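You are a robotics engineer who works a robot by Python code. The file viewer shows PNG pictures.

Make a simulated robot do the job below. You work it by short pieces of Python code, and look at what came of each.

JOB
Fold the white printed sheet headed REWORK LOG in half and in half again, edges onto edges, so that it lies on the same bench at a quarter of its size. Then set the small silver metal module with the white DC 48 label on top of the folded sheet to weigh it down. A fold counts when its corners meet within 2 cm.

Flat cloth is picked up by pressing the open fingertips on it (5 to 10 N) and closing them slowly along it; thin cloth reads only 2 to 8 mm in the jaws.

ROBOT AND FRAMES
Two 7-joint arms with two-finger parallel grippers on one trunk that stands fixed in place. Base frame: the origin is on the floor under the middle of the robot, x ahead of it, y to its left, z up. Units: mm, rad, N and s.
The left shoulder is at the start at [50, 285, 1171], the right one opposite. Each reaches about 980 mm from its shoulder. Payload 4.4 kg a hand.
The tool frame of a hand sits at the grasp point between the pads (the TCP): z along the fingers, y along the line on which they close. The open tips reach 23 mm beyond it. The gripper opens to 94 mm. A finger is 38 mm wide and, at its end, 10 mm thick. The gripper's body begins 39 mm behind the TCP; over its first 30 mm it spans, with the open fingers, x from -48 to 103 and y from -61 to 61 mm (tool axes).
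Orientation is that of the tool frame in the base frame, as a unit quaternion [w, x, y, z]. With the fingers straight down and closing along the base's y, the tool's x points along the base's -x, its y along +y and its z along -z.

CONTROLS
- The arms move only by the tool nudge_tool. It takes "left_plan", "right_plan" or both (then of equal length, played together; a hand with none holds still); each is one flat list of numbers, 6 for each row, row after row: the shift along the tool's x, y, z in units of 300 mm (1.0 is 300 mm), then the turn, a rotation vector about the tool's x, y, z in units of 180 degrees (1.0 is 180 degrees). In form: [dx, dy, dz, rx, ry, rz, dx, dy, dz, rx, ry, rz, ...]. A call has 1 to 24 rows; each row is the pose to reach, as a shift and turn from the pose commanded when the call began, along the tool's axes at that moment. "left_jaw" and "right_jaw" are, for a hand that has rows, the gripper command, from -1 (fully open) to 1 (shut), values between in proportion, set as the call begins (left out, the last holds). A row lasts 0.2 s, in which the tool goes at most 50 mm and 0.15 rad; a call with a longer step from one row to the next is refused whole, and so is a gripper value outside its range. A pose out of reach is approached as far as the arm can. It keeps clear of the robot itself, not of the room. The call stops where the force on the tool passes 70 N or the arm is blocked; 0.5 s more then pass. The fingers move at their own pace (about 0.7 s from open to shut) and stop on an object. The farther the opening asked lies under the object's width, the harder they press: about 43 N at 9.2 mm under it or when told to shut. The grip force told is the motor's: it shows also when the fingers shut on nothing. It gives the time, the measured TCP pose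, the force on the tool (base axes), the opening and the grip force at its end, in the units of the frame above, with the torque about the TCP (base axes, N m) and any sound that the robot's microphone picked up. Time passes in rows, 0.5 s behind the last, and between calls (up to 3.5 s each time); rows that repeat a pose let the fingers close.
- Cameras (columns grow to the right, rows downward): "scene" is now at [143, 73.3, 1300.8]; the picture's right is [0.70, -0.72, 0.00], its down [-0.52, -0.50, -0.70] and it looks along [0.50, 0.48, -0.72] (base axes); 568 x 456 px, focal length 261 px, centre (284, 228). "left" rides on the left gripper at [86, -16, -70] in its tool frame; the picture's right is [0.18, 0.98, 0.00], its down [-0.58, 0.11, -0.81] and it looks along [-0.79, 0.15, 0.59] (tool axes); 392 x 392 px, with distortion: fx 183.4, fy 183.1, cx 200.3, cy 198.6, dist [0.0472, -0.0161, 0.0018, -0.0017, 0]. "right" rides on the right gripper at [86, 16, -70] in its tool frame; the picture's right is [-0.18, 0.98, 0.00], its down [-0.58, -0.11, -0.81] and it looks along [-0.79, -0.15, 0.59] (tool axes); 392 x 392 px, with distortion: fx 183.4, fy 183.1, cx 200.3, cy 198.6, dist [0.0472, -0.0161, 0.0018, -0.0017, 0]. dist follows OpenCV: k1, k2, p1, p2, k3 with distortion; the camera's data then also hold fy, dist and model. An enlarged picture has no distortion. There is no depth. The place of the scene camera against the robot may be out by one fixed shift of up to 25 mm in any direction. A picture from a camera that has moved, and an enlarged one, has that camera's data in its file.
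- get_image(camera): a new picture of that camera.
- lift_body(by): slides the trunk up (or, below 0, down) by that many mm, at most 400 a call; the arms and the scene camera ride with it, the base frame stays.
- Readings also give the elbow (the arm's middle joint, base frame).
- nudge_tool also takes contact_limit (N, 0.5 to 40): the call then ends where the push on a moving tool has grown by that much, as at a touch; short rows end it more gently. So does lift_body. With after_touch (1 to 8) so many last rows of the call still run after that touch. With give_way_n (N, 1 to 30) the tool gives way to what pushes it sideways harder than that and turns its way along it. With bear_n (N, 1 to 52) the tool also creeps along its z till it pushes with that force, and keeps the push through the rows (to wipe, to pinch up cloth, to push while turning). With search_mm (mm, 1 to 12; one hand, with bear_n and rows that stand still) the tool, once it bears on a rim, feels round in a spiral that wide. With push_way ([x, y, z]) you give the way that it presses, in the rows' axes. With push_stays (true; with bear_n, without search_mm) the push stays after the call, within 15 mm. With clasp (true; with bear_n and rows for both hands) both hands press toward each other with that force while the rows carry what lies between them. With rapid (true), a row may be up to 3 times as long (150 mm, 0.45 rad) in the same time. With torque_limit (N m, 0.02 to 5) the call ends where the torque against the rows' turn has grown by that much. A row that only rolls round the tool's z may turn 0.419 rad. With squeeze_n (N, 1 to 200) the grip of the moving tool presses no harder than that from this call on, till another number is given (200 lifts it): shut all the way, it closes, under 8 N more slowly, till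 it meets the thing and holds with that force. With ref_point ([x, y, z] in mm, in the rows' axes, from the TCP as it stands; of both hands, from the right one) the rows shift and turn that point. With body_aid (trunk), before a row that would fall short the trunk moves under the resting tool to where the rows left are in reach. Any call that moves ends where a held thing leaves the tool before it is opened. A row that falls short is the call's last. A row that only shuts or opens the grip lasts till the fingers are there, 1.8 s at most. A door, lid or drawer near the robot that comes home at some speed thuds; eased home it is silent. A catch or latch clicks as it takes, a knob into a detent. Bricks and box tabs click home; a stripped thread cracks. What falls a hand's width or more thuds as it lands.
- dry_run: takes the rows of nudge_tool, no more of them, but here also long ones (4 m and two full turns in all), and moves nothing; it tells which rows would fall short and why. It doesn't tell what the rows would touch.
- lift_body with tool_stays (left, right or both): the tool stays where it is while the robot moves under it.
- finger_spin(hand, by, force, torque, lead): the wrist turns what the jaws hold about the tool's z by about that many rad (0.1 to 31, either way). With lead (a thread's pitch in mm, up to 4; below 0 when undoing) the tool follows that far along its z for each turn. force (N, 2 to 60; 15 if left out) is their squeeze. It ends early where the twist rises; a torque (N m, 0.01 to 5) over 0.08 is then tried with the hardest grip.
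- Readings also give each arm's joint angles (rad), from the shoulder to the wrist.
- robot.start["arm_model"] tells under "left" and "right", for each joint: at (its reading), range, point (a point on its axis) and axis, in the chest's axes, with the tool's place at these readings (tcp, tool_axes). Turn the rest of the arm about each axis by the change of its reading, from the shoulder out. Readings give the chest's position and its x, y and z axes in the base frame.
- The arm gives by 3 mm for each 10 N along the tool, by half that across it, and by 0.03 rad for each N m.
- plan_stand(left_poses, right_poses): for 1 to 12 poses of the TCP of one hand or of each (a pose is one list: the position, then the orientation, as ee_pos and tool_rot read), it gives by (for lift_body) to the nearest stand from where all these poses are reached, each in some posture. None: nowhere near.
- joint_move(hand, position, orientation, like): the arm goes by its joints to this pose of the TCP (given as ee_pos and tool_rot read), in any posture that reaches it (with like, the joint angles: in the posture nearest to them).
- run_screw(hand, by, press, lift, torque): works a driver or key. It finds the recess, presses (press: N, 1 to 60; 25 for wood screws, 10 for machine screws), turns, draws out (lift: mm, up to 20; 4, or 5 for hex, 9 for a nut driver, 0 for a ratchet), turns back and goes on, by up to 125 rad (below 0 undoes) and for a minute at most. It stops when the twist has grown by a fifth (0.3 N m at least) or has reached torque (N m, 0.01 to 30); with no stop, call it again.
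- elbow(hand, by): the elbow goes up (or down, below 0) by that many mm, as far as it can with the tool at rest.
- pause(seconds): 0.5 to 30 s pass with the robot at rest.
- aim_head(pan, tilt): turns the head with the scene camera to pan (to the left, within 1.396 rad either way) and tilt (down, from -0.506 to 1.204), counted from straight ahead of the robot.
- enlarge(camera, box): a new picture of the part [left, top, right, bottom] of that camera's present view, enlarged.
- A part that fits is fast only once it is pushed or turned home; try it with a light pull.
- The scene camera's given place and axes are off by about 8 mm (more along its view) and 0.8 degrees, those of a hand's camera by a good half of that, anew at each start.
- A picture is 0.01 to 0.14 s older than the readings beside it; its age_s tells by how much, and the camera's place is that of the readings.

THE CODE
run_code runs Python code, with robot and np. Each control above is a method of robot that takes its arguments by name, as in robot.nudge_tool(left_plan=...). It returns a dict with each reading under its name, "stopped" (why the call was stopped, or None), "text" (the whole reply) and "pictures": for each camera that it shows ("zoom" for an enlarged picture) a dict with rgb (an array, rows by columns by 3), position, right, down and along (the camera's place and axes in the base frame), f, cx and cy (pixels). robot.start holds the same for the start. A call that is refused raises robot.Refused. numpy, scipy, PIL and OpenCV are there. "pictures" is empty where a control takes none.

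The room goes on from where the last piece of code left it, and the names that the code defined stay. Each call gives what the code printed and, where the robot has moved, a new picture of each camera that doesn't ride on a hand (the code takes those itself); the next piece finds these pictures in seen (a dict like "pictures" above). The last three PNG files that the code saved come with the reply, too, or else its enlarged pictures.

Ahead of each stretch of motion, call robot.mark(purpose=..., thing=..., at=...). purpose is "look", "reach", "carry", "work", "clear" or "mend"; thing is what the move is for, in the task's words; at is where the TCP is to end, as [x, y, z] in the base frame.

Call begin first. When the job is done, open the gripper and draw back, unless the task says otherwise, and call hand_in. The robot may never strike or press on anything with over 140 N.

Request:
begin()

```text
The code runs in /workdir/runs/start0.
time_s: 0.0
left_ee_pos: [562.8, 468.7, 1156.8]
left_tool_rot: [-0.001, 0.0, 1.0, 0.0]
left_force: [0.2, 0.6, 0.3]
left_torque: [-0.03, -0.01, -0.03]
left_opening: 93.6
left_finger_force: 0.1
left_joint angles: [1.405, 1.108, -0.988, 1.721, 1.56, -2.011, 0.59]
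left_elbow: [250.2, 649.8, 1148.1]
right_ee_pos: [562.0, 37.4, 1151.5]
right_tool_rot: [0.001, 0.0, 1.0, 0.0]
right_force: [0.4, 0.6, 0.2]
right_torque: [-0.02, 0.0, -0.02]
right_opening: 93.9
right_finger_force: 0.0
right_joint angles: [1.606, 0.159, -1.271, 1.518, -1.552, 1.878, -1.773]
right_elbow: [466.5, -333.9, 1190.3]
trunk travel left (down, up): [-250.0, 313.0]
chest position: [-0.8, -0.4, 1171.5]
chest axes: [[1.0, 0.0, 0.0], [0.0, 1.0, 0.0], [0.0, 0.0, 1.0]]
head pan, tilt: [0.77, 0.801]
at 0 s; pictures: scene
```

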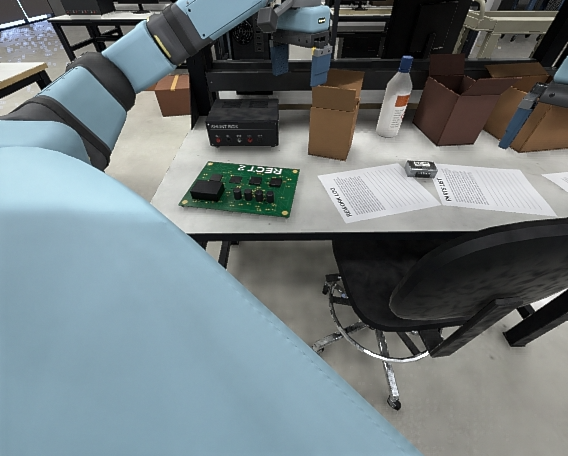

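```python
import numpy as np
from PIL import Image
print(robot.start.keys())
for k,v in robot.start.items():
    if k not in('pictures','text'): print(k,v)
p=robot.start['pictures']['scene']
print({k:v for k,v in p.items() if k!='rgb'})
r=robot.enlarge(camera='scene',box=[300,120,480,260])
print(r['text'])
Image.fromarray(r['pictures']['zoom']['rgb']).save('z.png')
for c in ['left','right']:
    r=robot.get_image(camera=c)
    print({k:v for k,v in r['pictures'][c].items() if k!='rgb'})
    Image.fromarray(r['pictures'][c]['rgb']).resize((784,784),Image.LANCZOS).save(c+'.png')
```

```text
dict_keys(['stopped', 'text', 'time_s', 'left_ee_pos', 'left_tool_rot', 'left_force', 'left_torque', 'left_opening', 'left_finger_force', 'left_joint angles', 'left_elbow', 'right_ee_pos', 'right_tool_rot', 'right_force', 'right_torque', 'right_opening', 'right_finger_force', 'right_joint angles', 'right_elbow', 'trunk travel left (down, up)', 'chest position', 'chest axes', 'head pan, tilt', 'pictures', 'arm_model'])
stopped None
time_s 0.0
left_ee_pos [562.8, 468.7, 1156.8]
left_tool_rot [-0.001, 0.0, 1.0, 0.0]
left_force [0.2, 0.6, 0.3]
left_torque [-0.03, -0.01, -0.03]
left_opening 93.6
left_finger_force 0.1
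left_joint angles [1.405, 1.108, -0.988, 1.721, 1.56, -2.011, 0.59]
left_elbow [250.2, 649.8, 1148.1]
right_ee_pos [562.0, 37.4, 1151.5]
right_tool_rot [0.001, 0.0, 1.0, 0.0]
right_force [0.4, 0.6, 0.2]
right_torque [-0.02, 0.0, -0.02]
right_opening 93.9
right_finger_force 0.0
right_joint angles [1.606, 0.159, -1.271, 1.518, -1.552, 1.878, -1.773]
right_elbow [466.5, -333.9, 1190.3]
trunk travel left (down, up) [-250.0, 313.0]
chest position [-0.8, -0.4, 1171.5]
chest axes [[1.0, 0.0, 0.0], [0.0, 1.0, 0.0], [0.0, 0.0, 1.0]]
head pan, tilt [0.77, 0.801]
arm_model {'left': {'at': [1.40482, 1.10794, -0.98855, 1.72142, 1.5598, -2.0101, 0.59027], 'range': [[-1.15192, 2.96706], [-0.40143, 2.56563], [-2.56563, 2.56563], [0.03491, 2.51327], [-2.86234, 2.86234], [-2.00713, 2.00713], [-3.00197, 3.00197]], 'point': [[50.0, 209.4, 0.0], [50.0, 285.0, 0.0], [105.5, 397.7, -9.3], [251.5, 653.3, -22.6], [359.0, 605.5, 31.6], [563.7, 468.7, 147.2], [563.7, 468.7, 92.2]], 'axis': [[0.0, -1.0, 0.0], [0.1653, 0.0, 0.9862], [-0.4404, -0.8948, 0.0738], [0.3472, -0.2456, -0.9051], [-0.7525, 0.5031, -0.4251], [-0.5559, -0.8313, 0.0002], [0.0002, 0.0001, 1.0]], 'slides': [False, False, False, False, False, False, False], 'tcp': [563.7, 468.7, -14.8], 'tool_axes': [[-1.0, -0.0009, 0.0002], [-0.0009, 1.0, -0.0001], [-0.0002, -0.0001, -1.0]]}, 'right': {'at': [1.60623, 0.15813, -1.27077, 1.51756, -1.5509, 1.87763, -1.7736], 'range': [[-1.15192, 2.96706], [-0.40143, 2.56563], [-2.56563, 2.56563], [0.03491, 2.51327], [-2.86234, 2.86234], [-2.00713, 2.00713], [-3.00197, 3.00197]], 'point': [[50.0, -209.4, 0.0], [50.0, -285.0, 0.0], [174.4, -304.8, 4.4], [467.3, -332.2, 20.7], [511.4, -216.9, 59.8], [563.7, 37.1, 142.0], [563.7, 37.1, 87.0]], 'axis': [[0.0, -1.0, 0.0], [0.0355, 0.0, -0.9994], [0.9869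, -0.1574, 0.035], [-0.0804, -0.2919, 0.9531], [0.1921, 0.9337, 0.3022], [-0.9795, 0.2015, 0.0], [0.0, 0.0001, -1.0]], 'slides': [False, False, False, False, False, False, False], 'tcp': [563.7, 37.1, -20.0], 'tool_axes': [[-1.0, 0.0, 0.0], [0.0, 1.0, 0.0001], [0.0, 0.0001, -1.0]]}}
{'position': array([ 143. ,   73.3, 1300.8]), 'right': array([ 0.6965, -0.7176,  0.    ]), 'down': array([-0.5154, -0.5002, -0.6958]), 'along': array([ 0.4993,  0.4846, -0.7182]), 'f': 261.0, 'cx': 284.0, 'cy': 228.0, 'age_s': 0.038}
3.16 times; it has an f, cx and cy of its own
{'position': array([ 477.2,  451.9, 1226.2]), 'right': array([-1.832e-01,  9.830e-01, -9.000e-04]), 'down': array([0.5815, 0.1092, 0.8062]), 'along': array([ 0.7927,  0.1472, -0.5916]), 'f': 183.4, 'cx': 200.3, 'cy': 198.6, 'fy': 183.1, 'dist': array([ 0.0472, -0.0161,  0.0018, -0.0017,  0.    ]), 'model': 'radial', 'age_s': 0.026}
{'position': array([ 479.6,   51.2, 1219.5]), 'right': array([0.1832, 0.9831, 0.0011]), 'down': array([ 0.5814, -0.1093,  0.8062]), 'along': array([ 0.7927, -0.1471, -0.5916]), 'f': 183.4, 'cx': 200.3, 'cy': 198.6, 'fy': 183.1, 'dist': array([ 0.0472, -0.0161,  0.0018, -0.0017,  0.    ]), 'model': 'radial', 'age_s': 0.048}
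at 0 s; pictures: z.png, left.png, right.png
```

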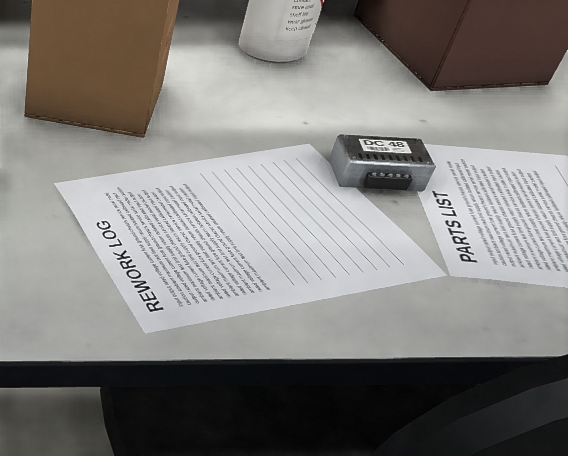

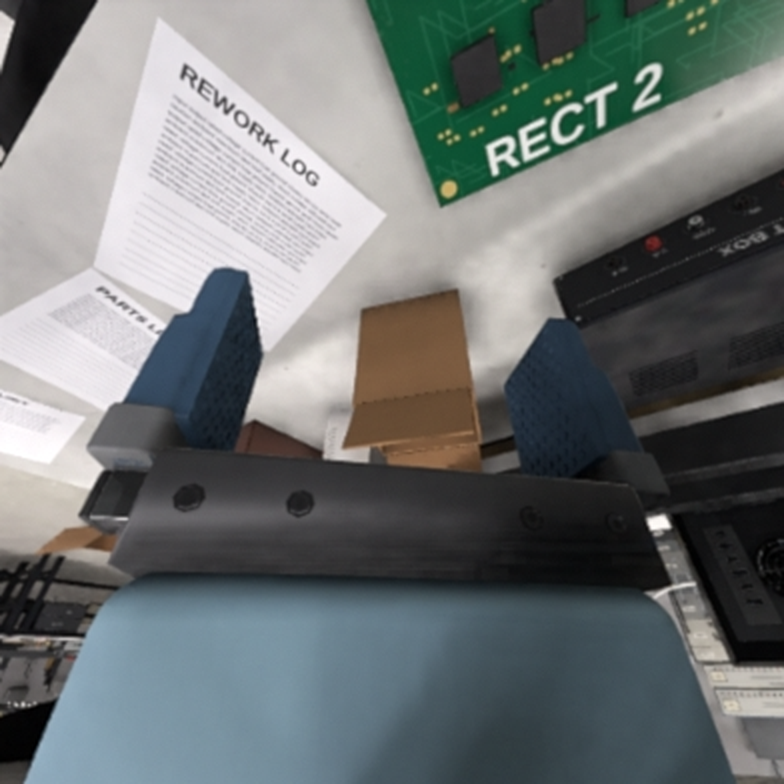

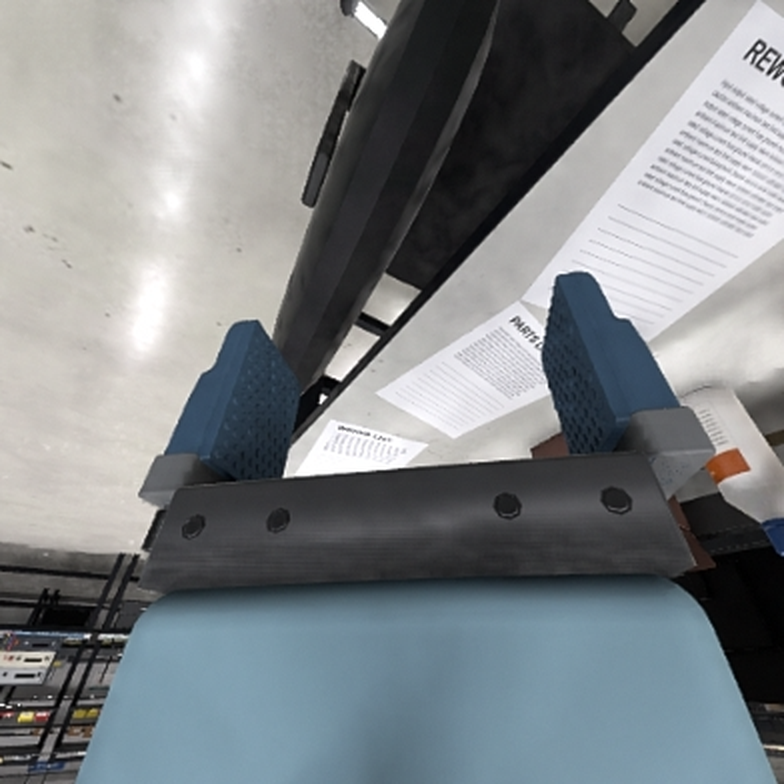

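```python
import cv2, pickle
from scipy.spatial.transform import Rotation as Rot
def ray(p,u,v):
    if 'dist' in p and p.get('dist') is not None:
        K=np.array([[p['f'],0,p['cx']],[0,p['fy'],p['cy']],[0,0,1]])
        x,y=cv2.undistortPoints(np.array([[[u,v]]],float),K,np.array(p['dist']))[0,0]
    else:
        x=(u-p['cx'])/p['f']; y=(v-p['cy'])/p.get('fy',p['f'])
    d=np.array(p['right'])*x+np.array(p['down'])*y+np.array(p['along'])
    return np.array(p['position'],float),d/np.linalg.norm(d)
def onz(p,u,v,z):
    o,d=ray(p,u,v); return o+d*(z-o[2])/d[2]
def tri(rays):
    A=np.zeros((3,3));b=np.zeros(3)
    for o,d in rays:
        M=np.eye(3)-np.outer(d,d);A+=M;b+=M@o
    X=np.linalg.solve(A,b)
    return X,[round(float(np.linalg.norm(np.cross(X-o,d))),1) for o,d in rays]
def proj(p,X):
    X=np.array(X,float)-np.array(p['position'])
    c=np.array([X@p['right'],X@p['down'],X@p['along']])
    if 'dist' in p and p.get('dist') is not None:
        K=np.array([[p['f'],0,p['cx']],[0,p['fy'],p['cy']],[0,0,1]])
        return cv2.projectPoints(c[None],np.zeros(3),np.zeros(3),K,np.array(p['dist']))[0][0,0]
    return np.array([p['cx']+p['f']*c[0]/c[2],p['cy']+p.get('fy',p['f'])*c[1]/c[2]])
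def zoom(cam,box,name,scale=1):
    r=robot.enlarge(camera=cam,box=box); p=r['pictures']['zoom']
    im=Image.fromarray(p['rgb'])
    if scale!=1: im=im.resize((int(im.width*scale),int(im.height*scale)),Image.LANCZOS)
    im.save(name+'.png'); return p
zs=zoom('scene',[305,135,465,245],'zs',2)
zl=zoom('left',[20,0,220,200],'zl',2)
zr=zoom('right',[192,0,392,200],'zr',2)
for z in (zs,zl,zr): print(z['rgb'].shape,{k:v for k,v in z.items() if k!='rgb'})
```

```text
(456, 568, 3) {'position': array([ 143. ,   73.3, 1300.8]), 'right': array([ 0.6965, -0.7176,  0.    ]), 'down': array([-0.5154, -0.5002, -0.6958]), 'along': array([ 0.4993,  0.4846, -0.7182]), 'f': 926.4, 'cx': -74.5, 'cy': 362.9, 'age_s': 0.038}
(392, 392, 3) {'position': array([ 477.2,  451.9, 1226.2]), 'right': array([-1.832e-01,  9.830e-01, -9.000e-04]), 'down': array([0.5815, 0.1092, 0.8062]), 'along': array([ 0.7927,  0.1472, -0.5916]), 'f': 368.1, 'cx': 351.4, 'cy': 389.2, 'age_s': 0.026}
(392, 392, 3) {'position': array([ 479.6,   51.2, 1219.5]), 'right': array([0.1832, 0.9831, 0.0011]), 'down': array([ 0.5814, -0.1093,  0.8062]), 'along': array([ 0.7927, -0.1471, -0.5916]), 'f': 364.2, 'cx': 16.6, 'cy': 389.2, 'age_s': 0.048}
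at 0 s; pictures: zs.png, zl.png, zr.png
```

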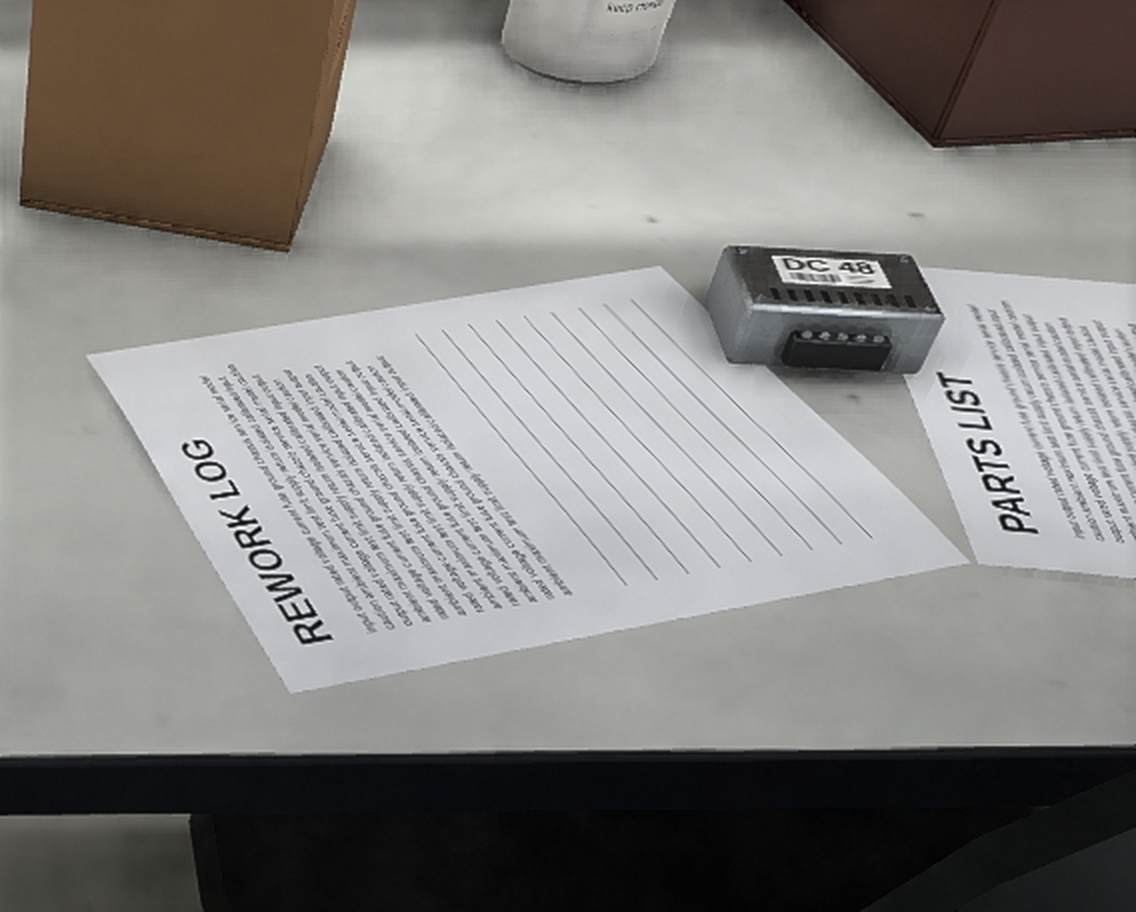

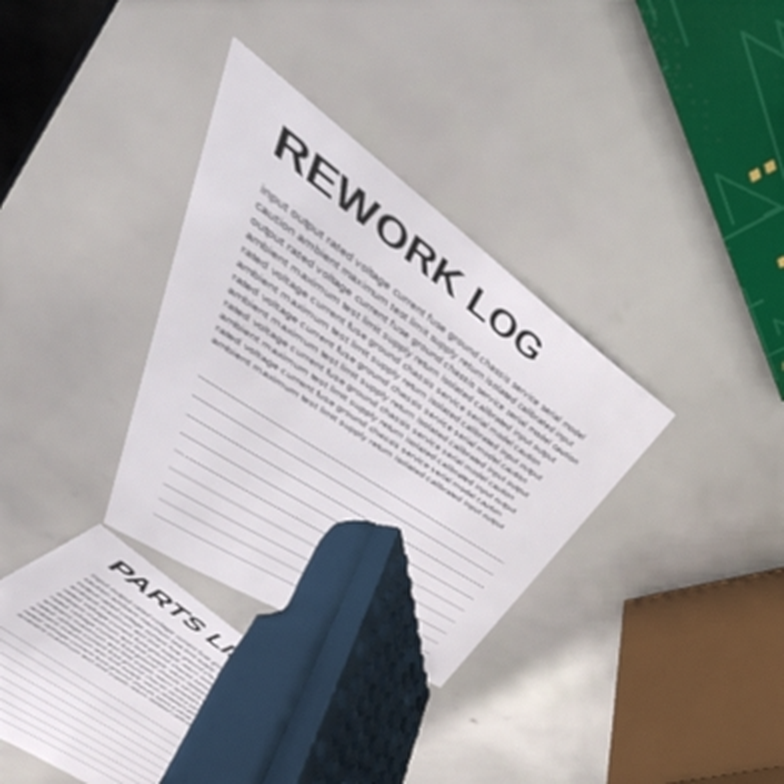

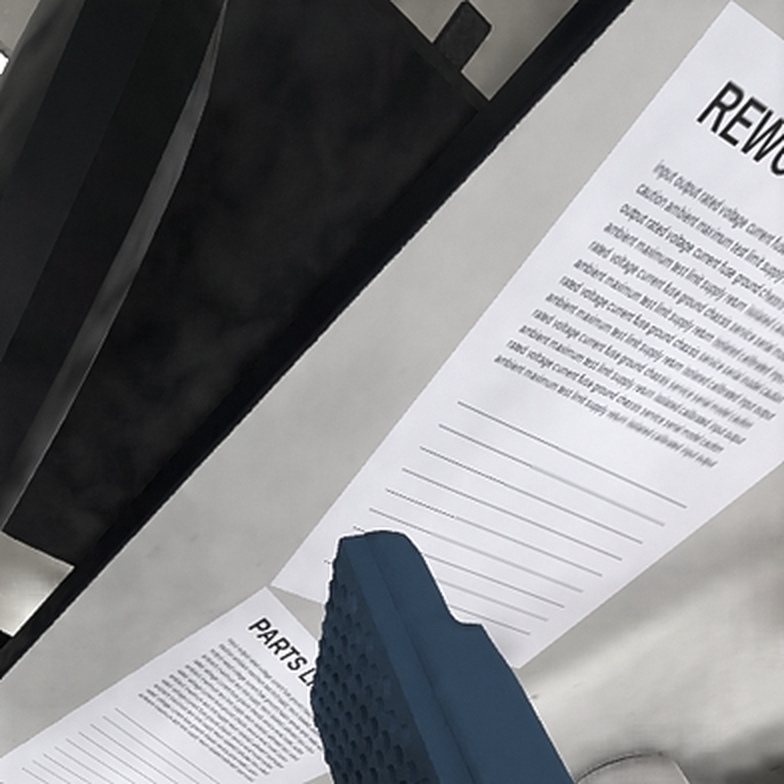

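```python
def h(uv,s=2): return ((uv[0]+.5)/s-.5,(uv[1]+.5)/s-.5)
obs={'A':[(zs,(291,692)),(zl,(234,37)),(zr,(734,1))],
'B':[(zs,(86,355)),(zl,(675,414))],
'C':[(zs,(660,266)),(zl,(440,687)),(zr,(519,668))],
'D':[(zs,(972,564)),(zl,(105,522)),(zr,(271,586))]}
P={}
for k,o in obs.items():
    X,e=tri([ray(p,*h(uv)) for p,uv in o]);P[k]=X;print(k,X.round(1),e)
    if len(o)==3: print('  hands',tri([ray(p,*h(uv)) for p,uv in o[1:]]))
for a,b in ['AB','BC','CD','DA','AC','BD']: print(a,b,np.linalg.norm(P[a]-P[b]))
for z in (860,870,880,890):
  for cam in (zs,zl):
    Q={k:onz(cam,*h([uv for p,uv in o if p is cam][0]),z) for k,o in obs.items()}
    print(z,{k:v[:2].round() for k,v in Q.items()},[round(np.linalg.norm(Q[a]-Q[b])) for a,b in ['AB','BC','CD','DA','AC','BD']])
z1=zoom('scene',[380,20,568,240],'z1',2)
z2=zoom('scene',[150,20,400,240],'z2',2)
z3=zoom('scene',[395,145,450,190],'z3',2)
```

```text
A [570.1 286.2 845.5] [8.0, 7.0, 1.1]
  hands (array([568.24869549, 289.71788812, 840.58675197]), [2.1, 2.1])
B [683.3 468.7 840.6] [8.0, 8.0]
C [919.6 326.7 841. ] [7.3, 4.5, 3.3]
  hands (array([917.76237741, 329.8345623 , 839.63393027]), [1.1, 1.1])
D [807.4 143.4 842.7] [6.8, 4.9, 2.6]
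  hands (array([806.0096146 , 146.0788424 , 840.69259521]), [1.8, 1.8])
A B 214.82799033974408
B C 275.6968082892115
C D 214.96175730273873
D A 276.9715666245075
A C 351.8838282199204
B D 348.2065236784958
860 {'A': array([564., 276.]), 'B': array([669., 450.]), 'C': array([896., 312.]), 'D': array([791., 137.])} [203, 265, 205, 266, 334, 336]
860 {'A': array([562., 298.]), 'B': array([666., 472.]), 'C': array([893., 337.]), 'D': array([787., 162.])} [203, 264, 204, 263, 334, 333]
870 {'A': array([555., 271.]), 'B': array([657., 441.]), 'C': array([879., 307.]), 'D': array([776., 135.])} [199, 259, 200, 260, 326, 328]
870 {'A': array([559., 302.]), 'B': array([661., 472.]), 'C': array([882., 340.]), 'D': array([779., 170.])} [198, 257, 198, 256, 325, 324]
880 {'A': array([545., 266.]), 'B': array([645., 432.]), 'C': array([862., 301.]), 'D': array([761., 134.])} [194, 253, 195, 254, 318, 320]
880 {'A': array([557., 306.]), 'B': array([656., 471.]), 'C': array([870., 343.]), 'D': array([770., 178.])} [192, 250, 193, 249, 315, 315]
890 {'A': array([536., 262.]), 'B': array([633., 424.]), 'C': array([845., 296.]), 'D': array([747., 132.])} [189, 247, 191, 248, 311, 313]
890 {'A': array([555., 311.]), 'B': array([651., 471.]), 'C': array([859., 346.]), 'D': array([762., 186.])} [187, 243, 187, 242, 306, 306]
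at 0 s; pictures: z1.png, z2.png, z3.png
```

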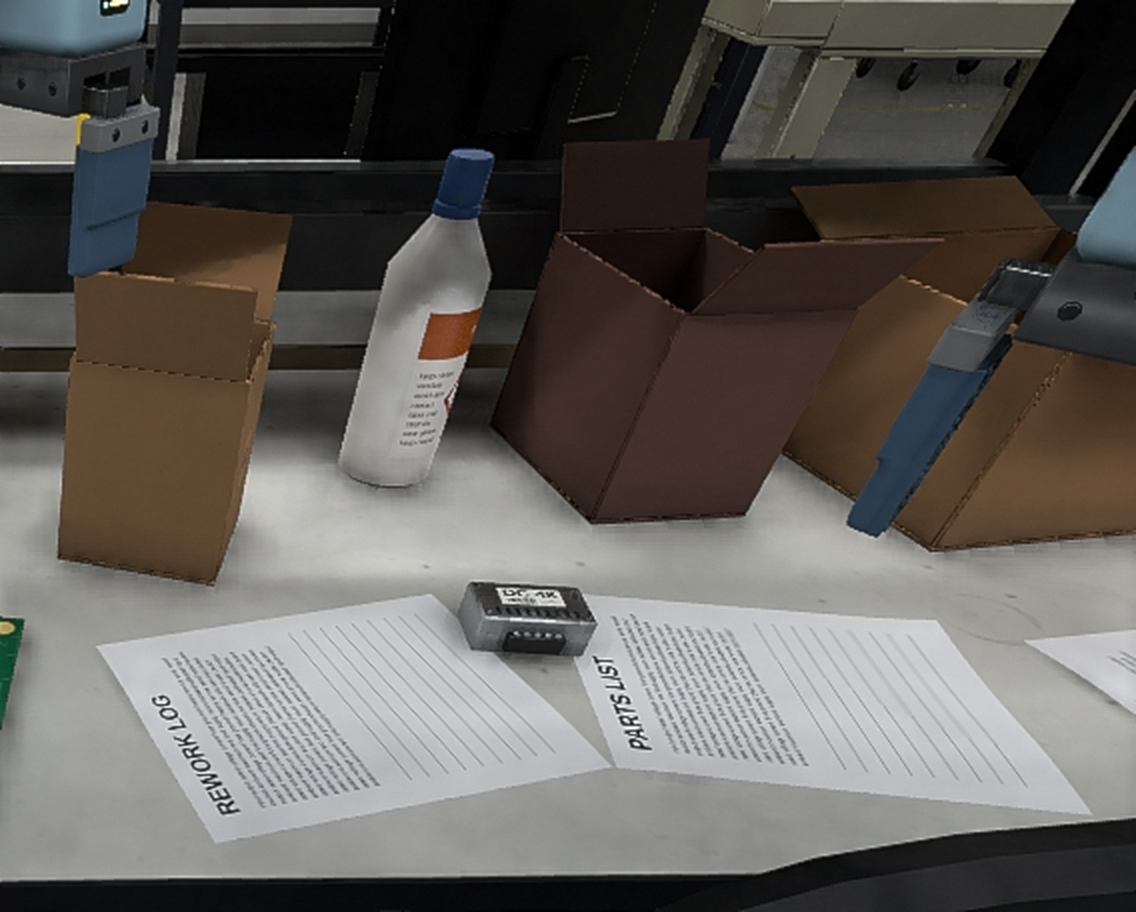

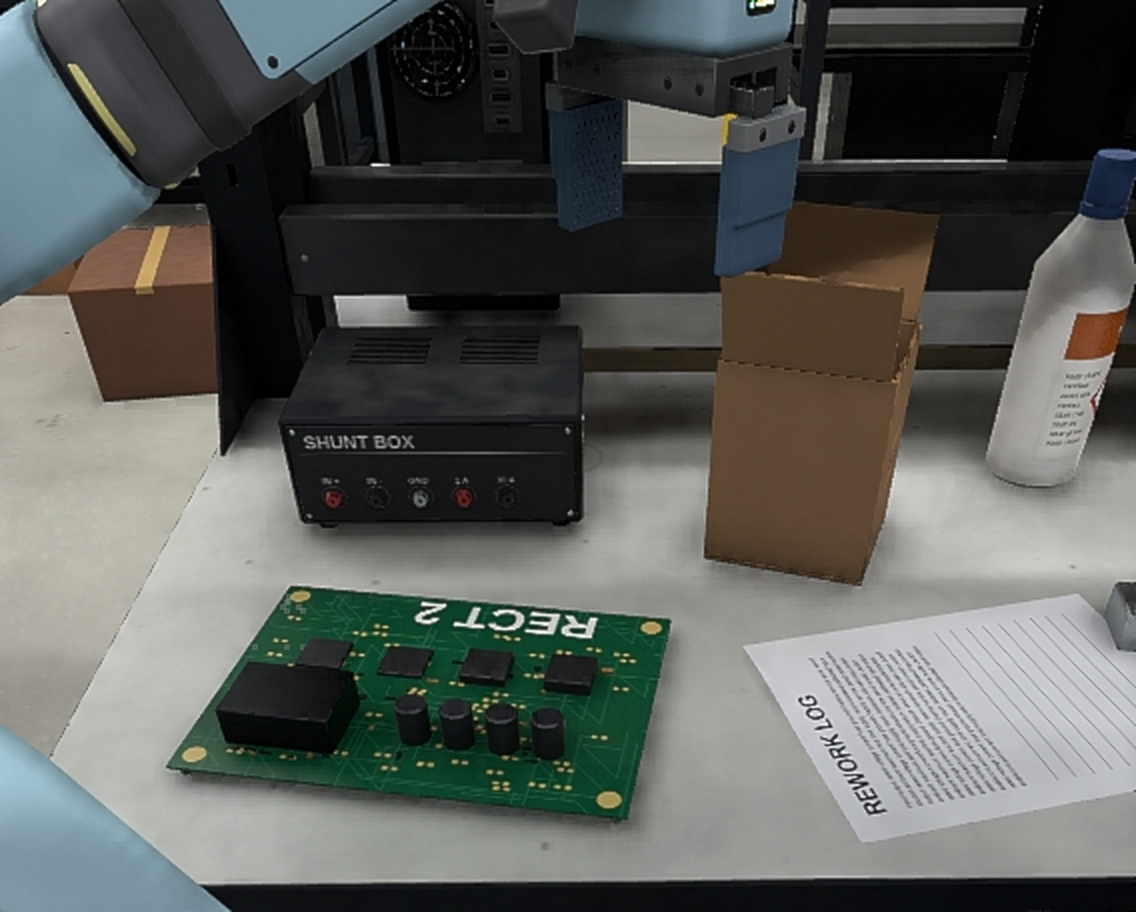

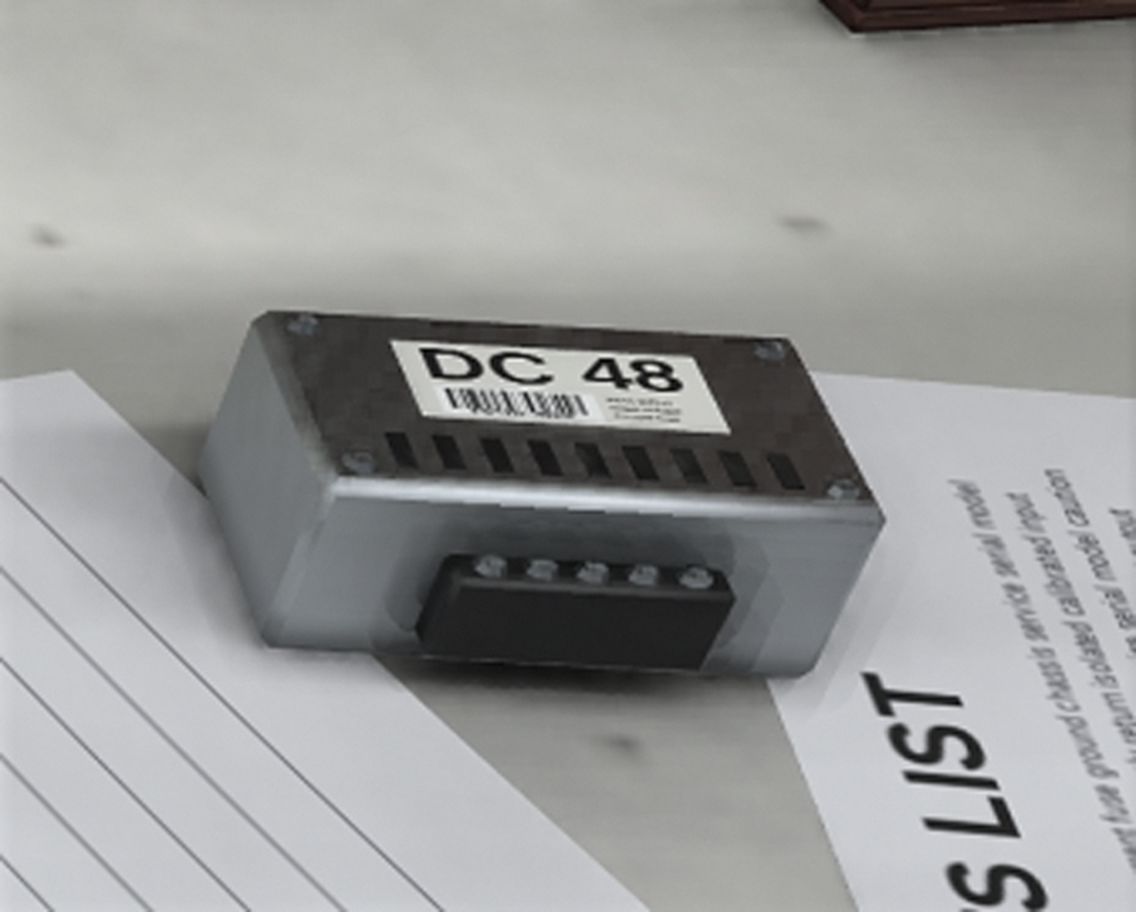

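```python
from scipy.optimize import least_squares
ZB=840.0
# fit: sheet pose (x,y,th,z) + camera corrections with priors
def corr(p,d):
    q=dict(p); R=Rot.from_rotvec(d[3:6]).as_matrix()
    q['position']=np.array(p['position'])+d[:3]
    for k in('right','down','along'): q[k]=R@np.array(p[k])
    return q
def sheet(x):
    u=np.array([np.cos(x[2]),np.sin(x[2]),0]);v=np.array([-u[1],u[0],0]);A=np.array([x[0],x[1],x[3]])
    return dict(A=A,B=A+x[5]*v,C=A+x[5]*v+x[4]*u,D=A+x[4]*u)
cams=[zs,zl,zr]
def res(x):
    S=sheet(x);r=[]
    for k,o in obs.items():
        for p,uv in o:
            i=[j for j,c in enumerate(cams) if c is p][0]
            r+=list((proj(corr(p,x[6+6*i:12+6*i]),S[k])-np.array(h(uv)))/0.6)
    r+=list(x[6:9]/14)+list(x[9:12]/0.008)
    for i in(1,2): r+=list(x[6+6*i:9+6*i]/3)+list(x[9+6*i:12+6*i]/0.005)
    return np.array(r)
s=least_squares(res,np.r_[568,290,-0.54,840,279,216,np.zeros(18)])
x=s.x;print(x.round(3),s.cost); S0=sheet(x);print(S0)
dS=x[6:12].copy();dL=x[12:18].copy();dR=x[18:24].copy()
def ortho(p,x0,x1,y0,y1,z,sc=1.5,grid=50):
    # picture: up=+x, left=+y
    H=int((x1-x0)*sc);W=int((y1-y0)*sc)
    X=x1-(np.arange(H)+.5)/sc;Y=y1-(np.arange(W)+.5)/sc
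    XX,YY=np.meshgrid(X,Y,indexing='ij');Pn=np.stack([XX,YY,np.full_like(XX,z)],-1)-p['position']
    a=Pn@p['right'];b=Pn@p['down'];c=Pn@p['along'];c=np.where(c<1,1e-3,c);a=a/c;b=b/c
    if p.get('dist') is not None:
        k1,k2,p1,p2,_=p['dist'];r2=np.minimum(a*a+b*b,4);f=1+k1*r2+k2*r2*r2
        a,b=a*f+2*p1*a*b+p2*(r2+2*a*a),b*f+p1*(r2+2*b*b)+2*p2*a*b
    im=cv2.remap(np.ascontiguousarray(p['rgb']),(p['cx']+p['f']*a).astype('f4'),(p['cy']+p.get('fy',p['f'])*b).astype('f4'),cv2.INTER_CUBIC)
    if grid:
      ov=im.copy()
      for gx in range(int(np.ceil(x0/grid))*grid,int(x1)+1,grid):
        r=int((x1-gx)*sc);cv2.line(ov,(0,r),(W,r),(255,255,0),1);cv2.putText(im,str(gx),(2,r-2),0,.45,(255,60,60),1);cv2.putText(ov,str(gx),(2,r-2),0,.45,(255,60,60),1)
      for gy in range(int(np.ceil(y0/grid))*grid,int(y1)+1,grid):
        c_=int((y1-gy)*sc);cv2.line(ov,(c_,0),(c_,H),(255,255,0),1);cv2.putText(im,str(gy),(c_+2,12),0,.45,(255,60,60),1);cv2.putText(ov,str(gy),(c_+2,12),0,.45,(255,60,60),1)
      im=cv2.addWeighted(im,.7,ov,.3,0)
    return im
zw=zoom('scene',[170,60,568,380],'zw',2)
Image.fromarray(ortho(corr(zw,dS),350,1250,-150,850,x[3],1.1)).save('top.png')
zc=zoom('right',[60,0,300,240],'zc',2)
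```

```text
[ 5.68041e+02  2.89924e+02 -5.42000e-01  8.42144e+02  2.76612e+02
  2.13491e+02 -1.33840e+01  3.42100e+00 -3.51800e+00  4.00000e-03
 -4.00000e-03  4.00000e-03  2.27200e+00 -5.28000e-01  3.12000e-01
  0.00000e+00 -0.00000e+00 -0.00000e+00 -1.65800e+00  3.71000e-01
 -1.51000e-01  1.00000e-03  0.00000e+00  1.00000e-03] 3.0120014778657858
{'A': array([568.04116978, 289.92430223, 842.14360239]), 'B': array([678.1114202 , 472.8530472 , 842.14360239]), 'C': array([915.12505683, 330.23931889, 842.14360239]), 'D': array([805.05480641, 147.31057392, 842.14360239])}
at 0 s; pictures: zw.png, top.png, zc.png
```

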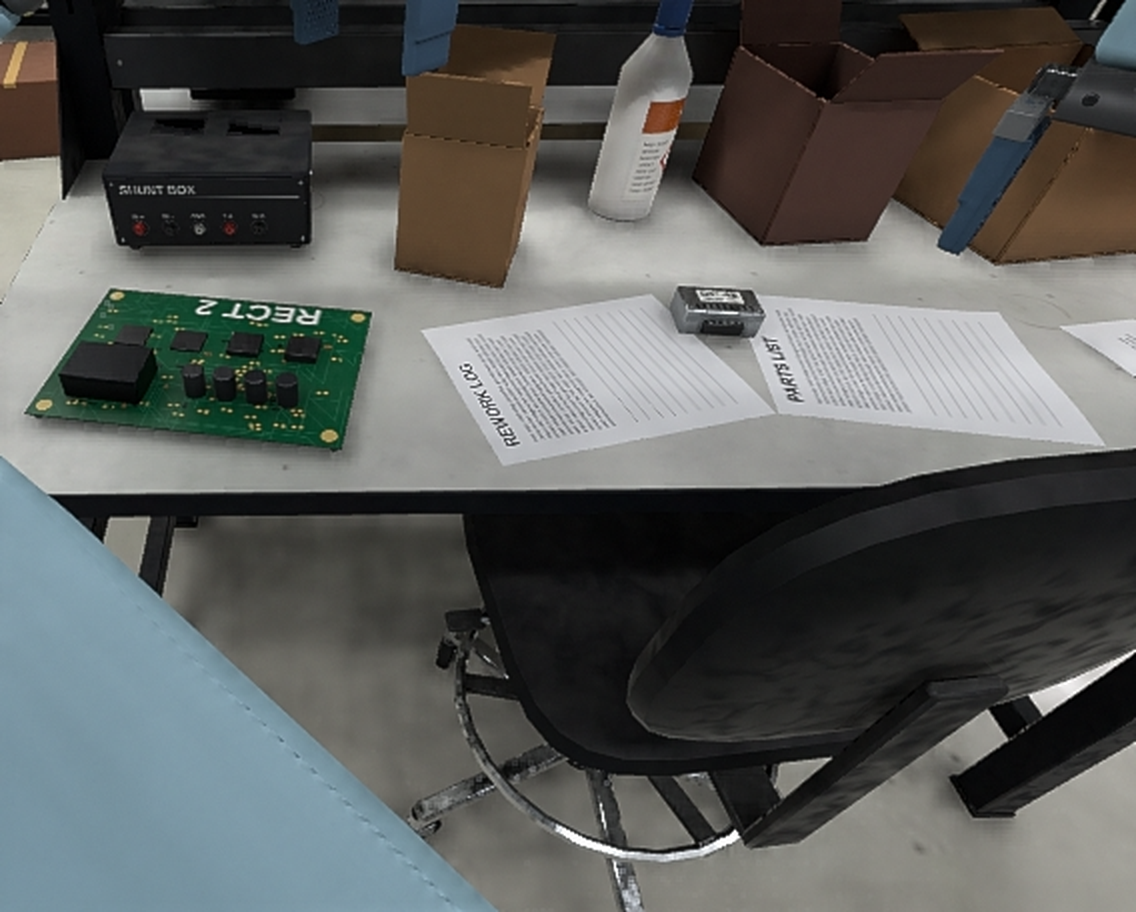

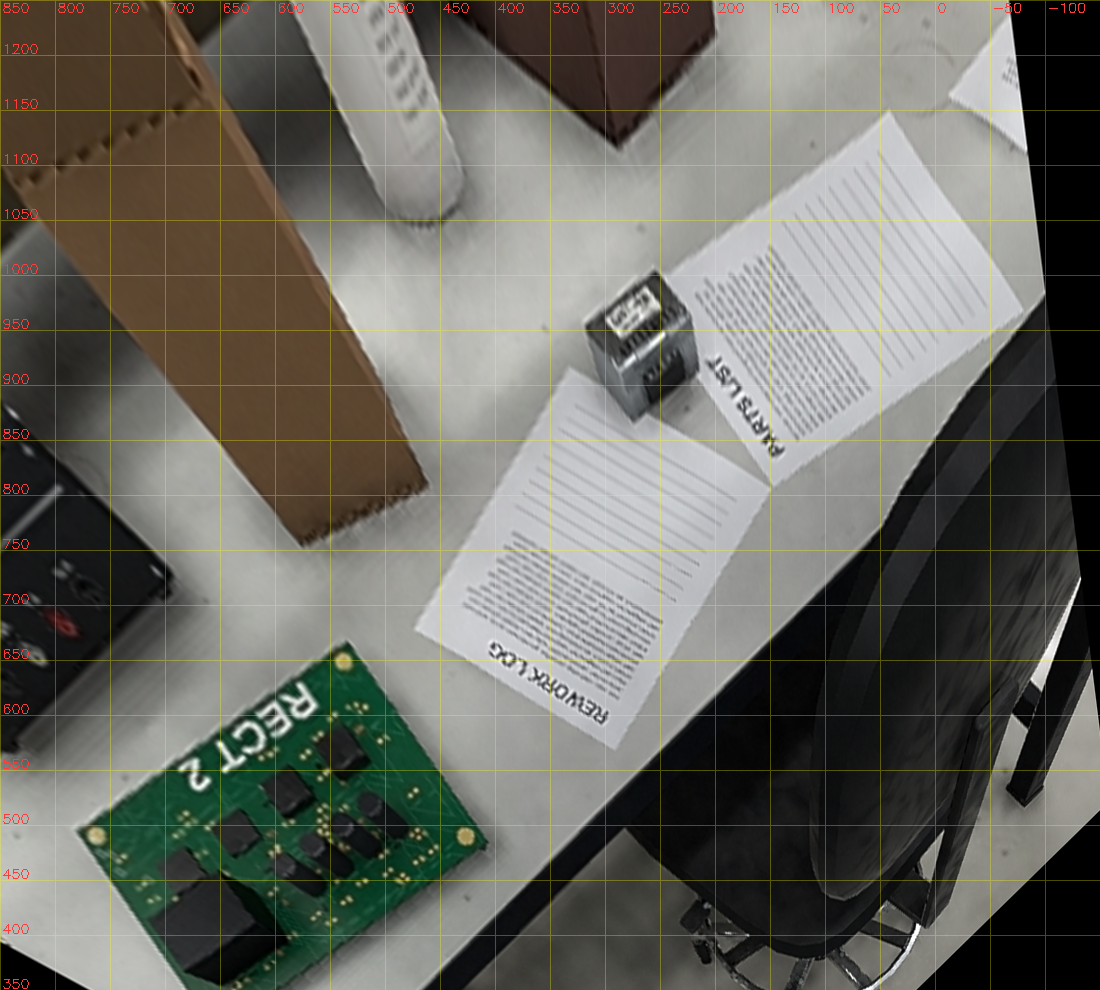

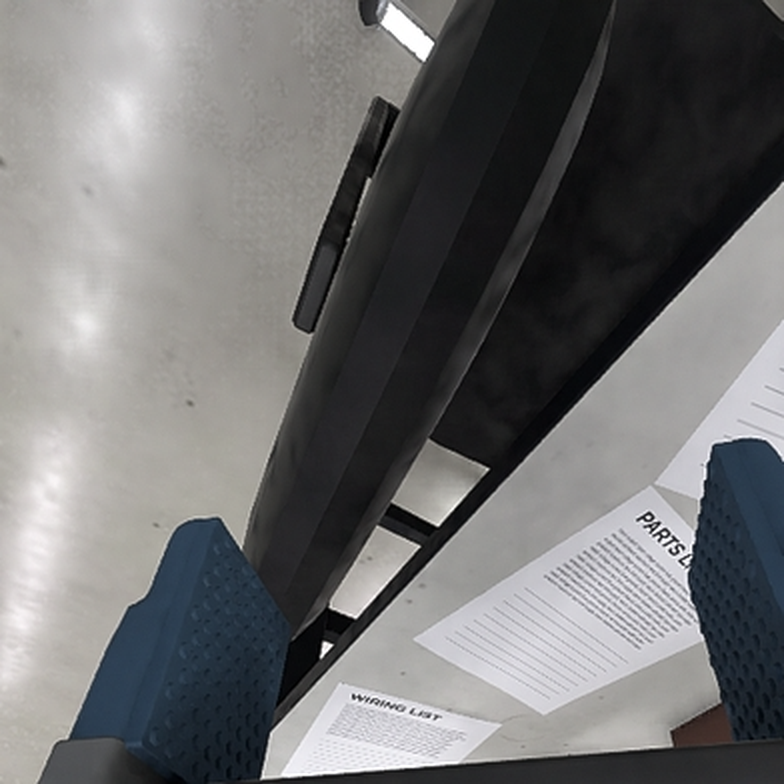

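```python
ZB=841.5
c3=corr(z3,dS)
bl=onz(c3,*h((268,648)),ZB);br=onz(c3,*h((812,680)),ZB);bf=onz(c3,*h((197,472)),ZB)
print(bl,br,bf,np.linalg.norm(bl-br),np.linalg.norm(bl-bf))
for H in (30,34,38):
    T=[onz(c3,*h(uv),ZB+H) for uv in [(330,485),(888,517),(790,336),(262,310)]]
    print(H,[t[:2].round() for t in T])
# carton
c1=corr(z1,dS); c2=corr(z2,dS)
b1=onz(c1,*h((58,558)),ZB);b2=onz(c1,*h((215,585)),ZB);print('carton base',b1,b2)
cl=corr(robot.get_image(camera='left')['pictures']['left'],dL)
print('top front corners',tri([ray(c1,*h((72,360))),ray(cl,*h((472,387)))]),tri([ray(c1,*h((250,380))),ray(cl,*h((355,407)))]))
print('flap corners',tri([ray(c1,*h((78,270))),ray(cl,*h((475,435)))]),tri([ray(c1,*h((255,288))),ray(cl,*h((342,447)))]))
# chair
cw=corr(zw,dS);cc=corr(zc,dR)
for z in (850,900,950,1000):
    print(z,'scene',[onz(cw,*h(uv),z)[:2].round() for uv in [(632,690),(740,550),(890,483),(1130,450)]])
    print(z,'right',[onz(cc,*h(uv),z)[:2].round() for uv in [(612,20),(540,230),(430,440),(300,640)]])
print(tri([ray(cw,*h((930,683))),ray(cc,*h((378,98)))]),tri([ray(cw,*h((1005,683))),ray(cc,*h((303,330)))]))
```

```text
[865.5908126  272.76824621 841.5       ] [914.27075648 211.33095272 841.5       ] [902.78713039 302.59459595 841.5       ] 78.3854448705396 47.67784805916147
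30 [array([862., 272.]), array([910., 211.]), array([949., 241.]), array([900., 301.])]
34 [array([855., 271.]), array([903., 210.]), array([941., 240.]), array([893., 299.])]
38 [array([848., 269.]), array([896., 209.]), array([934., 238.]), array([886., 297.])]
carton base [753.95248695 574.46142713 841.5       ] [809.31817904 459.13878385 841.5       ]
top front corners (array([755.2202121 , 575.75675842, 997.25251499]), [0.1, 0.1]) (array([808.83187724, 461.96019138, 999.74059058]), [0.3, 0.3])
flap corners (array([ 744.31905176,  567.27668631, 1060.4458747 ]), [0.4, 0.4]) (array([ 776.75872213,  452.58766792, 1067.0988504 ]), [0.2, 0.2])
850 scene [array([445., 104.]), array([611., 102.]), array([770.,  43.]), array([961., -95.])]
850 right [array([541., 108.]), array([614.,  73.]), array([730., -12.]), array([ 933., -191.])]
900 scene [array([409., 101.]), array([557., 100.]), array([699.,  47.]), array([868., -75.])]
900 right [array([533., 101.]), array([596.,  70.]), array([695.,  -4.]), array([ 871., -158.])]
950 scene [array([374.,  98.]), array([503.,  97.]), array([627.,  50.]), array([775., -56.])]
950 right [array([524.,  93.]), array([578.,  67.]), array([661.,   5.]), array([ 810., -125.])]
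1000 scene [array([339.,  95.]), array([450.,  94.]), array([555.,  54.]), array([682., -37.])]
1000 right [array([516.,  85.]), array([559.,  64.]), array([627.,  14.]), array([748., -92.])]
(array([535.96362226,  -6.22715956, 901.20492911]), [16.2, 16.2]) (array([653.67615096, -80.17187126, 821.83898963]), [0.2, 0.2])
at 0 s; pictures: none, as the robot has not moved
```

```python
from scipy.spatial.transform import Slerp
U=np.array([np.cos(-0.542),np.sin(-0.542),0]);V=np.array([-U[1],U[0],0]);Z=np.array([0,0,1.]);A0=np.array([568.,290.,ZB])
def W(u,v,z=0): return A0+u*U+v*V+z*Z
def toS(p): d=np.array(p)-A0; return np.array([d@U,d@V,d[2]])
def q2R(q): return Rot.from_quat([q[1],q[2],q[3],q[0]])
def R2q(R): q=R.as_quat(); return [float(q[3]),float(q[0]),float(q[1]),float(q[2])]
R0=q2R([0,0,1,0])
def ori(yaw,tx=0,ty=0):
    # yaw about base z from the default, then turns about the tool's own y and x (degrees)
    return Rot.from_euler('z',yaw,degrees=True)*R0*Rot.from_euler('y',ty,degrees=True)*Rot.from_euler('x',tx,degrees=True)
st={'last':robot.start}
cmd={s:(np.array(robot.start[s+'_ee_pos'],float),q2R(robot.start[s+'_tool_rot'])) for s in('left','right')}
def rows(side,poses):
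    p0,Ra=cmd[side];out=[]
    for p,R in poses:
        out+=list(Ra.inv().apply(np.array(p)-p0)/300)+list((Ra.inv()*R).as_rotvec()/np.pi)
    return [float(a) for a in out]
def path(side,wps,n=None,vmax=40,wmax=0.12,ease=True):
    from scipy.interpolate import PchipInterpolator
    Ps=[cmd[side][0]]+[np.array(w[0],float) for w in wps];Rs=[cmd[side][1]]+[w[1] for w in wps]
    c=[0]
    for i in range(1,len(Ps)): c.append(c[-1]+max(np.linalg.norm(Ps[i]-Ps[i-1])/vmax,(Rs[i-1].inv()*Rs[i]).magnitude()/wmax,1e-3))
    c=np.array(c);f=PchipInterpolator(c,np.array(Ps));sl=Slerp(c,Rot.concatenate(Rs))
    if n is None: n=int(min(24,np.ceil(c[-1]*1.1)+(2 if ease else 0)))
    w=np.ones(n)
    if ease and n>=5: w[0]=.45;w[1]=.85;w[-1]=.35;w[-2]=.75
    t=np.clip(np.cumsum(w)/w.sum()*c[-1],0,c[-1])
    return [(f(a),sl(a)) for a in t]
def jaw(mm): return float(np.clip(1-2*mm/94,-1,1))
def show(r,sides=('left',)):
    for s in sides:
        print(s,'t',r['time_s'],'stop',r['stopped'],'pos',r[s+'_ee_pos'],'uvz',toS(r[s+'_ee_pos']).round(1),'F',r[s+'_force'],'T',r[s+'_torque'],'open',r[s+'_opening'],r[s+'_finger_force'],'elbow',r[s+'_elbow'],'q',r[s+'_joint angles'],'chest',r.get('chest position'))
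def go(side,poses,j=None,**kw):
    a={side+'_plan':rows(side,poses)}
    if j is not None: a[side+'_jaw']=j
    r=robot.nudge_tool(**a,**kw);st['last']=r
    if r['stopped'] or 'bear_n' in kw:
        cmd[side]=(np.array(r[side+'_ee_pos'],float),q2R(r[side+'_tool_rot']));print(r['text'])
    else:
        cmd[side]=(np.array(poses[-1][0],float),poses[-1][1]);show(r,(side,))
        print(' err',(np.array(r[side+'_ee_pos'])-cmd[side][0]).round(1),np.degrees((q2R(r[side+'_tool_rot'])*cmd[side][1].inv()).as_rotvec()).round(2))
    return r
def dry(side,poses):
    r=robot.dry_run(**{side+'_plan':rows(side,poses)});print(r['text']);return r
MOD=np.array([908,257,ZB])
for t in (-20,-25,-30):
    R=ori(38.4,0,t);print(t,R.as_matrix().round(2).T)
    dry('left',[(MOD+[-60,-20,140],R),(MOD+[0,0,32],R)])
dry('left',[(W(250,107,100),ori(59)),(W(250,107,23),ori(59))])
dry('left',[(W(265,107,100),ori(59)),(W(265,107,23),ori(59))])
```

```text
-20 [[-0.74 -0.58 -0.34]
 [-0.62  0.78 -0.  ]
 [ 0.27  0.21 -0.94]]
left hand would fall short: row 2 (row 2: the arm is stretched; short by 16.0 mm and 0.0 rad; the last pose is in reach with the trunk moved by -100.0 mm; with body_aid the robot looks for a place from which the rows are in reach)
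-25 [[-0.71 -0.56 -0.42]
 [-0.62  0.78  0.  ]
 [ 0.33  0.26 -0.91]]
every row is in reach
-30 [[-0.68 -0.54 -0.5 ]
 [-0.62  0.78  0.  ]
 [ 0.39  0.31 -0.87]]
every row is in reach
every row is in reach
every row is in reach
at 0 s; pictures: scene
```

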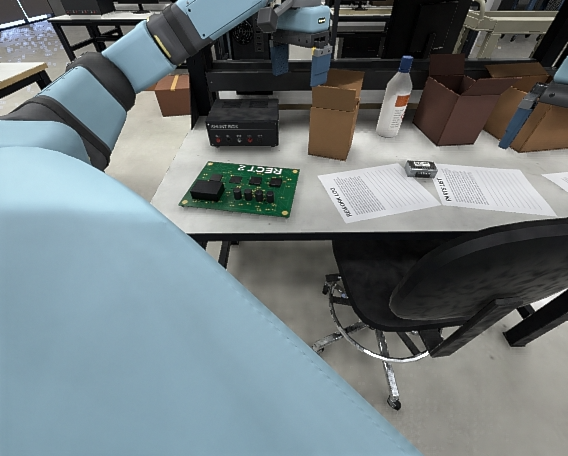

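```python
Rm=ori(38.4,0,-25);zt=Rm.apply([0,0,1])
G=MOD+[0,0,32]
robot.mark(purpose='reach',thing='small silver DC 48 module',at=G.tolist())
r=go('left',path('left',[([700,310,1075],ori(22,0,-12)),(G-75*zt,Rm)]))
def snap(cam,name=None,s=2):
    p=robot.get_image(camera=cam)['pictures'][cam]
    if name: Image.fromarray(p['rgb']).resize((p['rgb'].shape[1]*s,p['rgb'].shape[0]*s),Image.LANCZOS).save(name+'.png')
    return p
pl=snap('left','l')
zl2=zoom('left',[100,20,300,220],'zl',2)
```

```text
left t 3.5 stop None pos [885.9, 236.9, 942.2] uvz [299.7 118.5 100.7] F [-0.3, -0.5, 0.3] T [-0.01, 0.04, -0.01] open 93.6 0.1 elbow [463.4, 347.8, 1110.4] q [1.419, 0.195, -1.408, 0.642, 0.976, -1.342, 1.159] chest [-0.2, 0.5, 1167.1]
 err [ 2.7 -0.4  0.7] [ 0.17 -0.13 -0.11]
at 4 s; pictures: scene, l.png, zl.png
```

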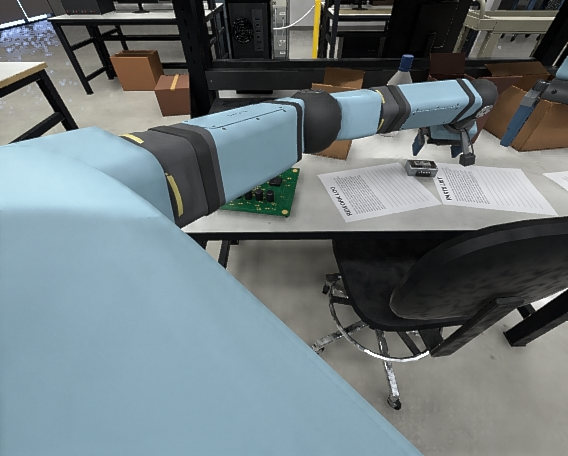

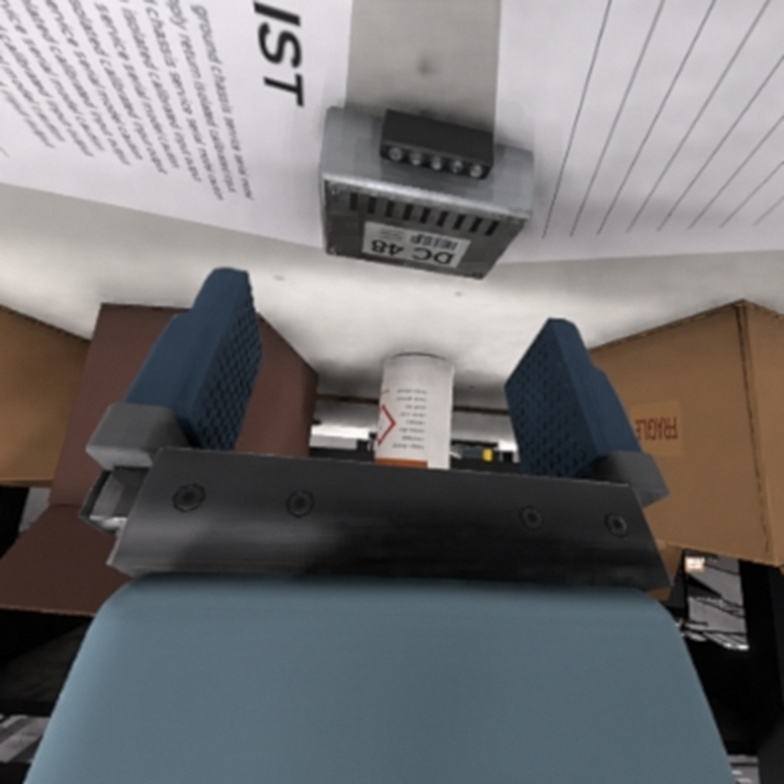

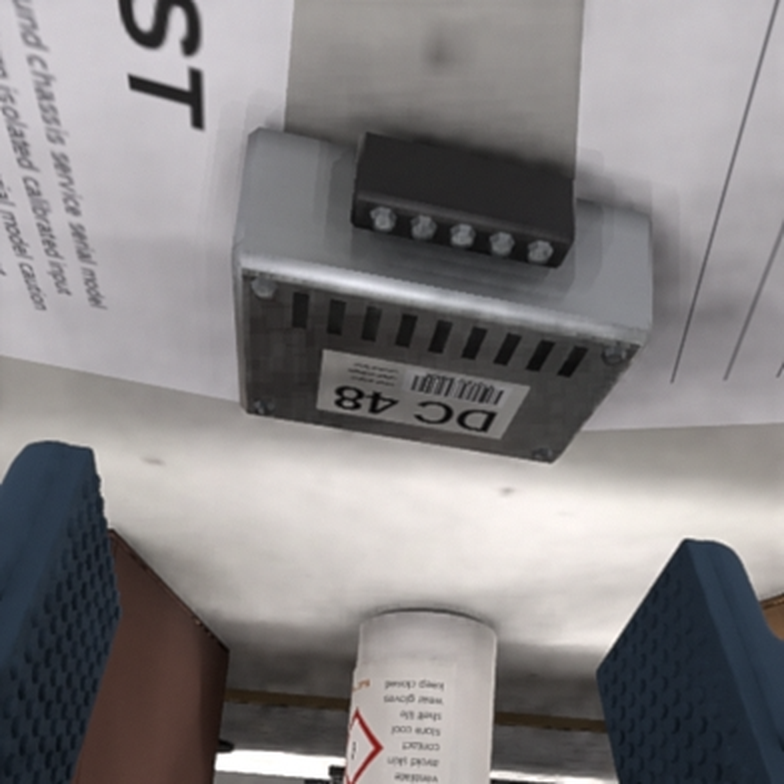

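```python
scr=[((616,354),(358,462)),((263,288),(842,490)),((262,406),(769,350)),((542,454),(302,322))]
T=[]
for a,b in scr:
    X,e=tri([ray(zl2,*h(a)),ray(c3,*h(b))]);print(X.round(1),e)
    T.append(onz(zl2,*h(a),ZB+29))
T=np.array(T);print(T.round(1),T.mean(0))
for uv in[(250,128),(652,210)]: print(onz(zl2,*h(uv),ZB).round(1))
for uv in[(233,262),(652,338),(553,463),(243,413)]: print(onz(zl2,*h(uv),ZB+28).round(1))
```

```text
[868.  271.3 872.8] [0.3, 0.3]
[907.3 217.8 874.5] [0.0, 0.0]
[937.3 240.7 874. ] [0.4, 0.4]
[898.  294.5 872.9] [0.4, 0.4]
[[869.1 273.7 870.5]
 [911.5 220.5 870.5]
 [941.4 243.4 870.5]
 [899.7 297.3 870.5]] [905.44424117 258.71961828 870.5       ]
[911.7 213.5 841.5]
[862.3 273.8 841.5]
[911.9 214.  869.5]
[862.4 274.6 869.5]
[900.5 304.  869.5]
[949.  243.4 869.5]
at 4 s; pictures: none, as the robot has not moved
```

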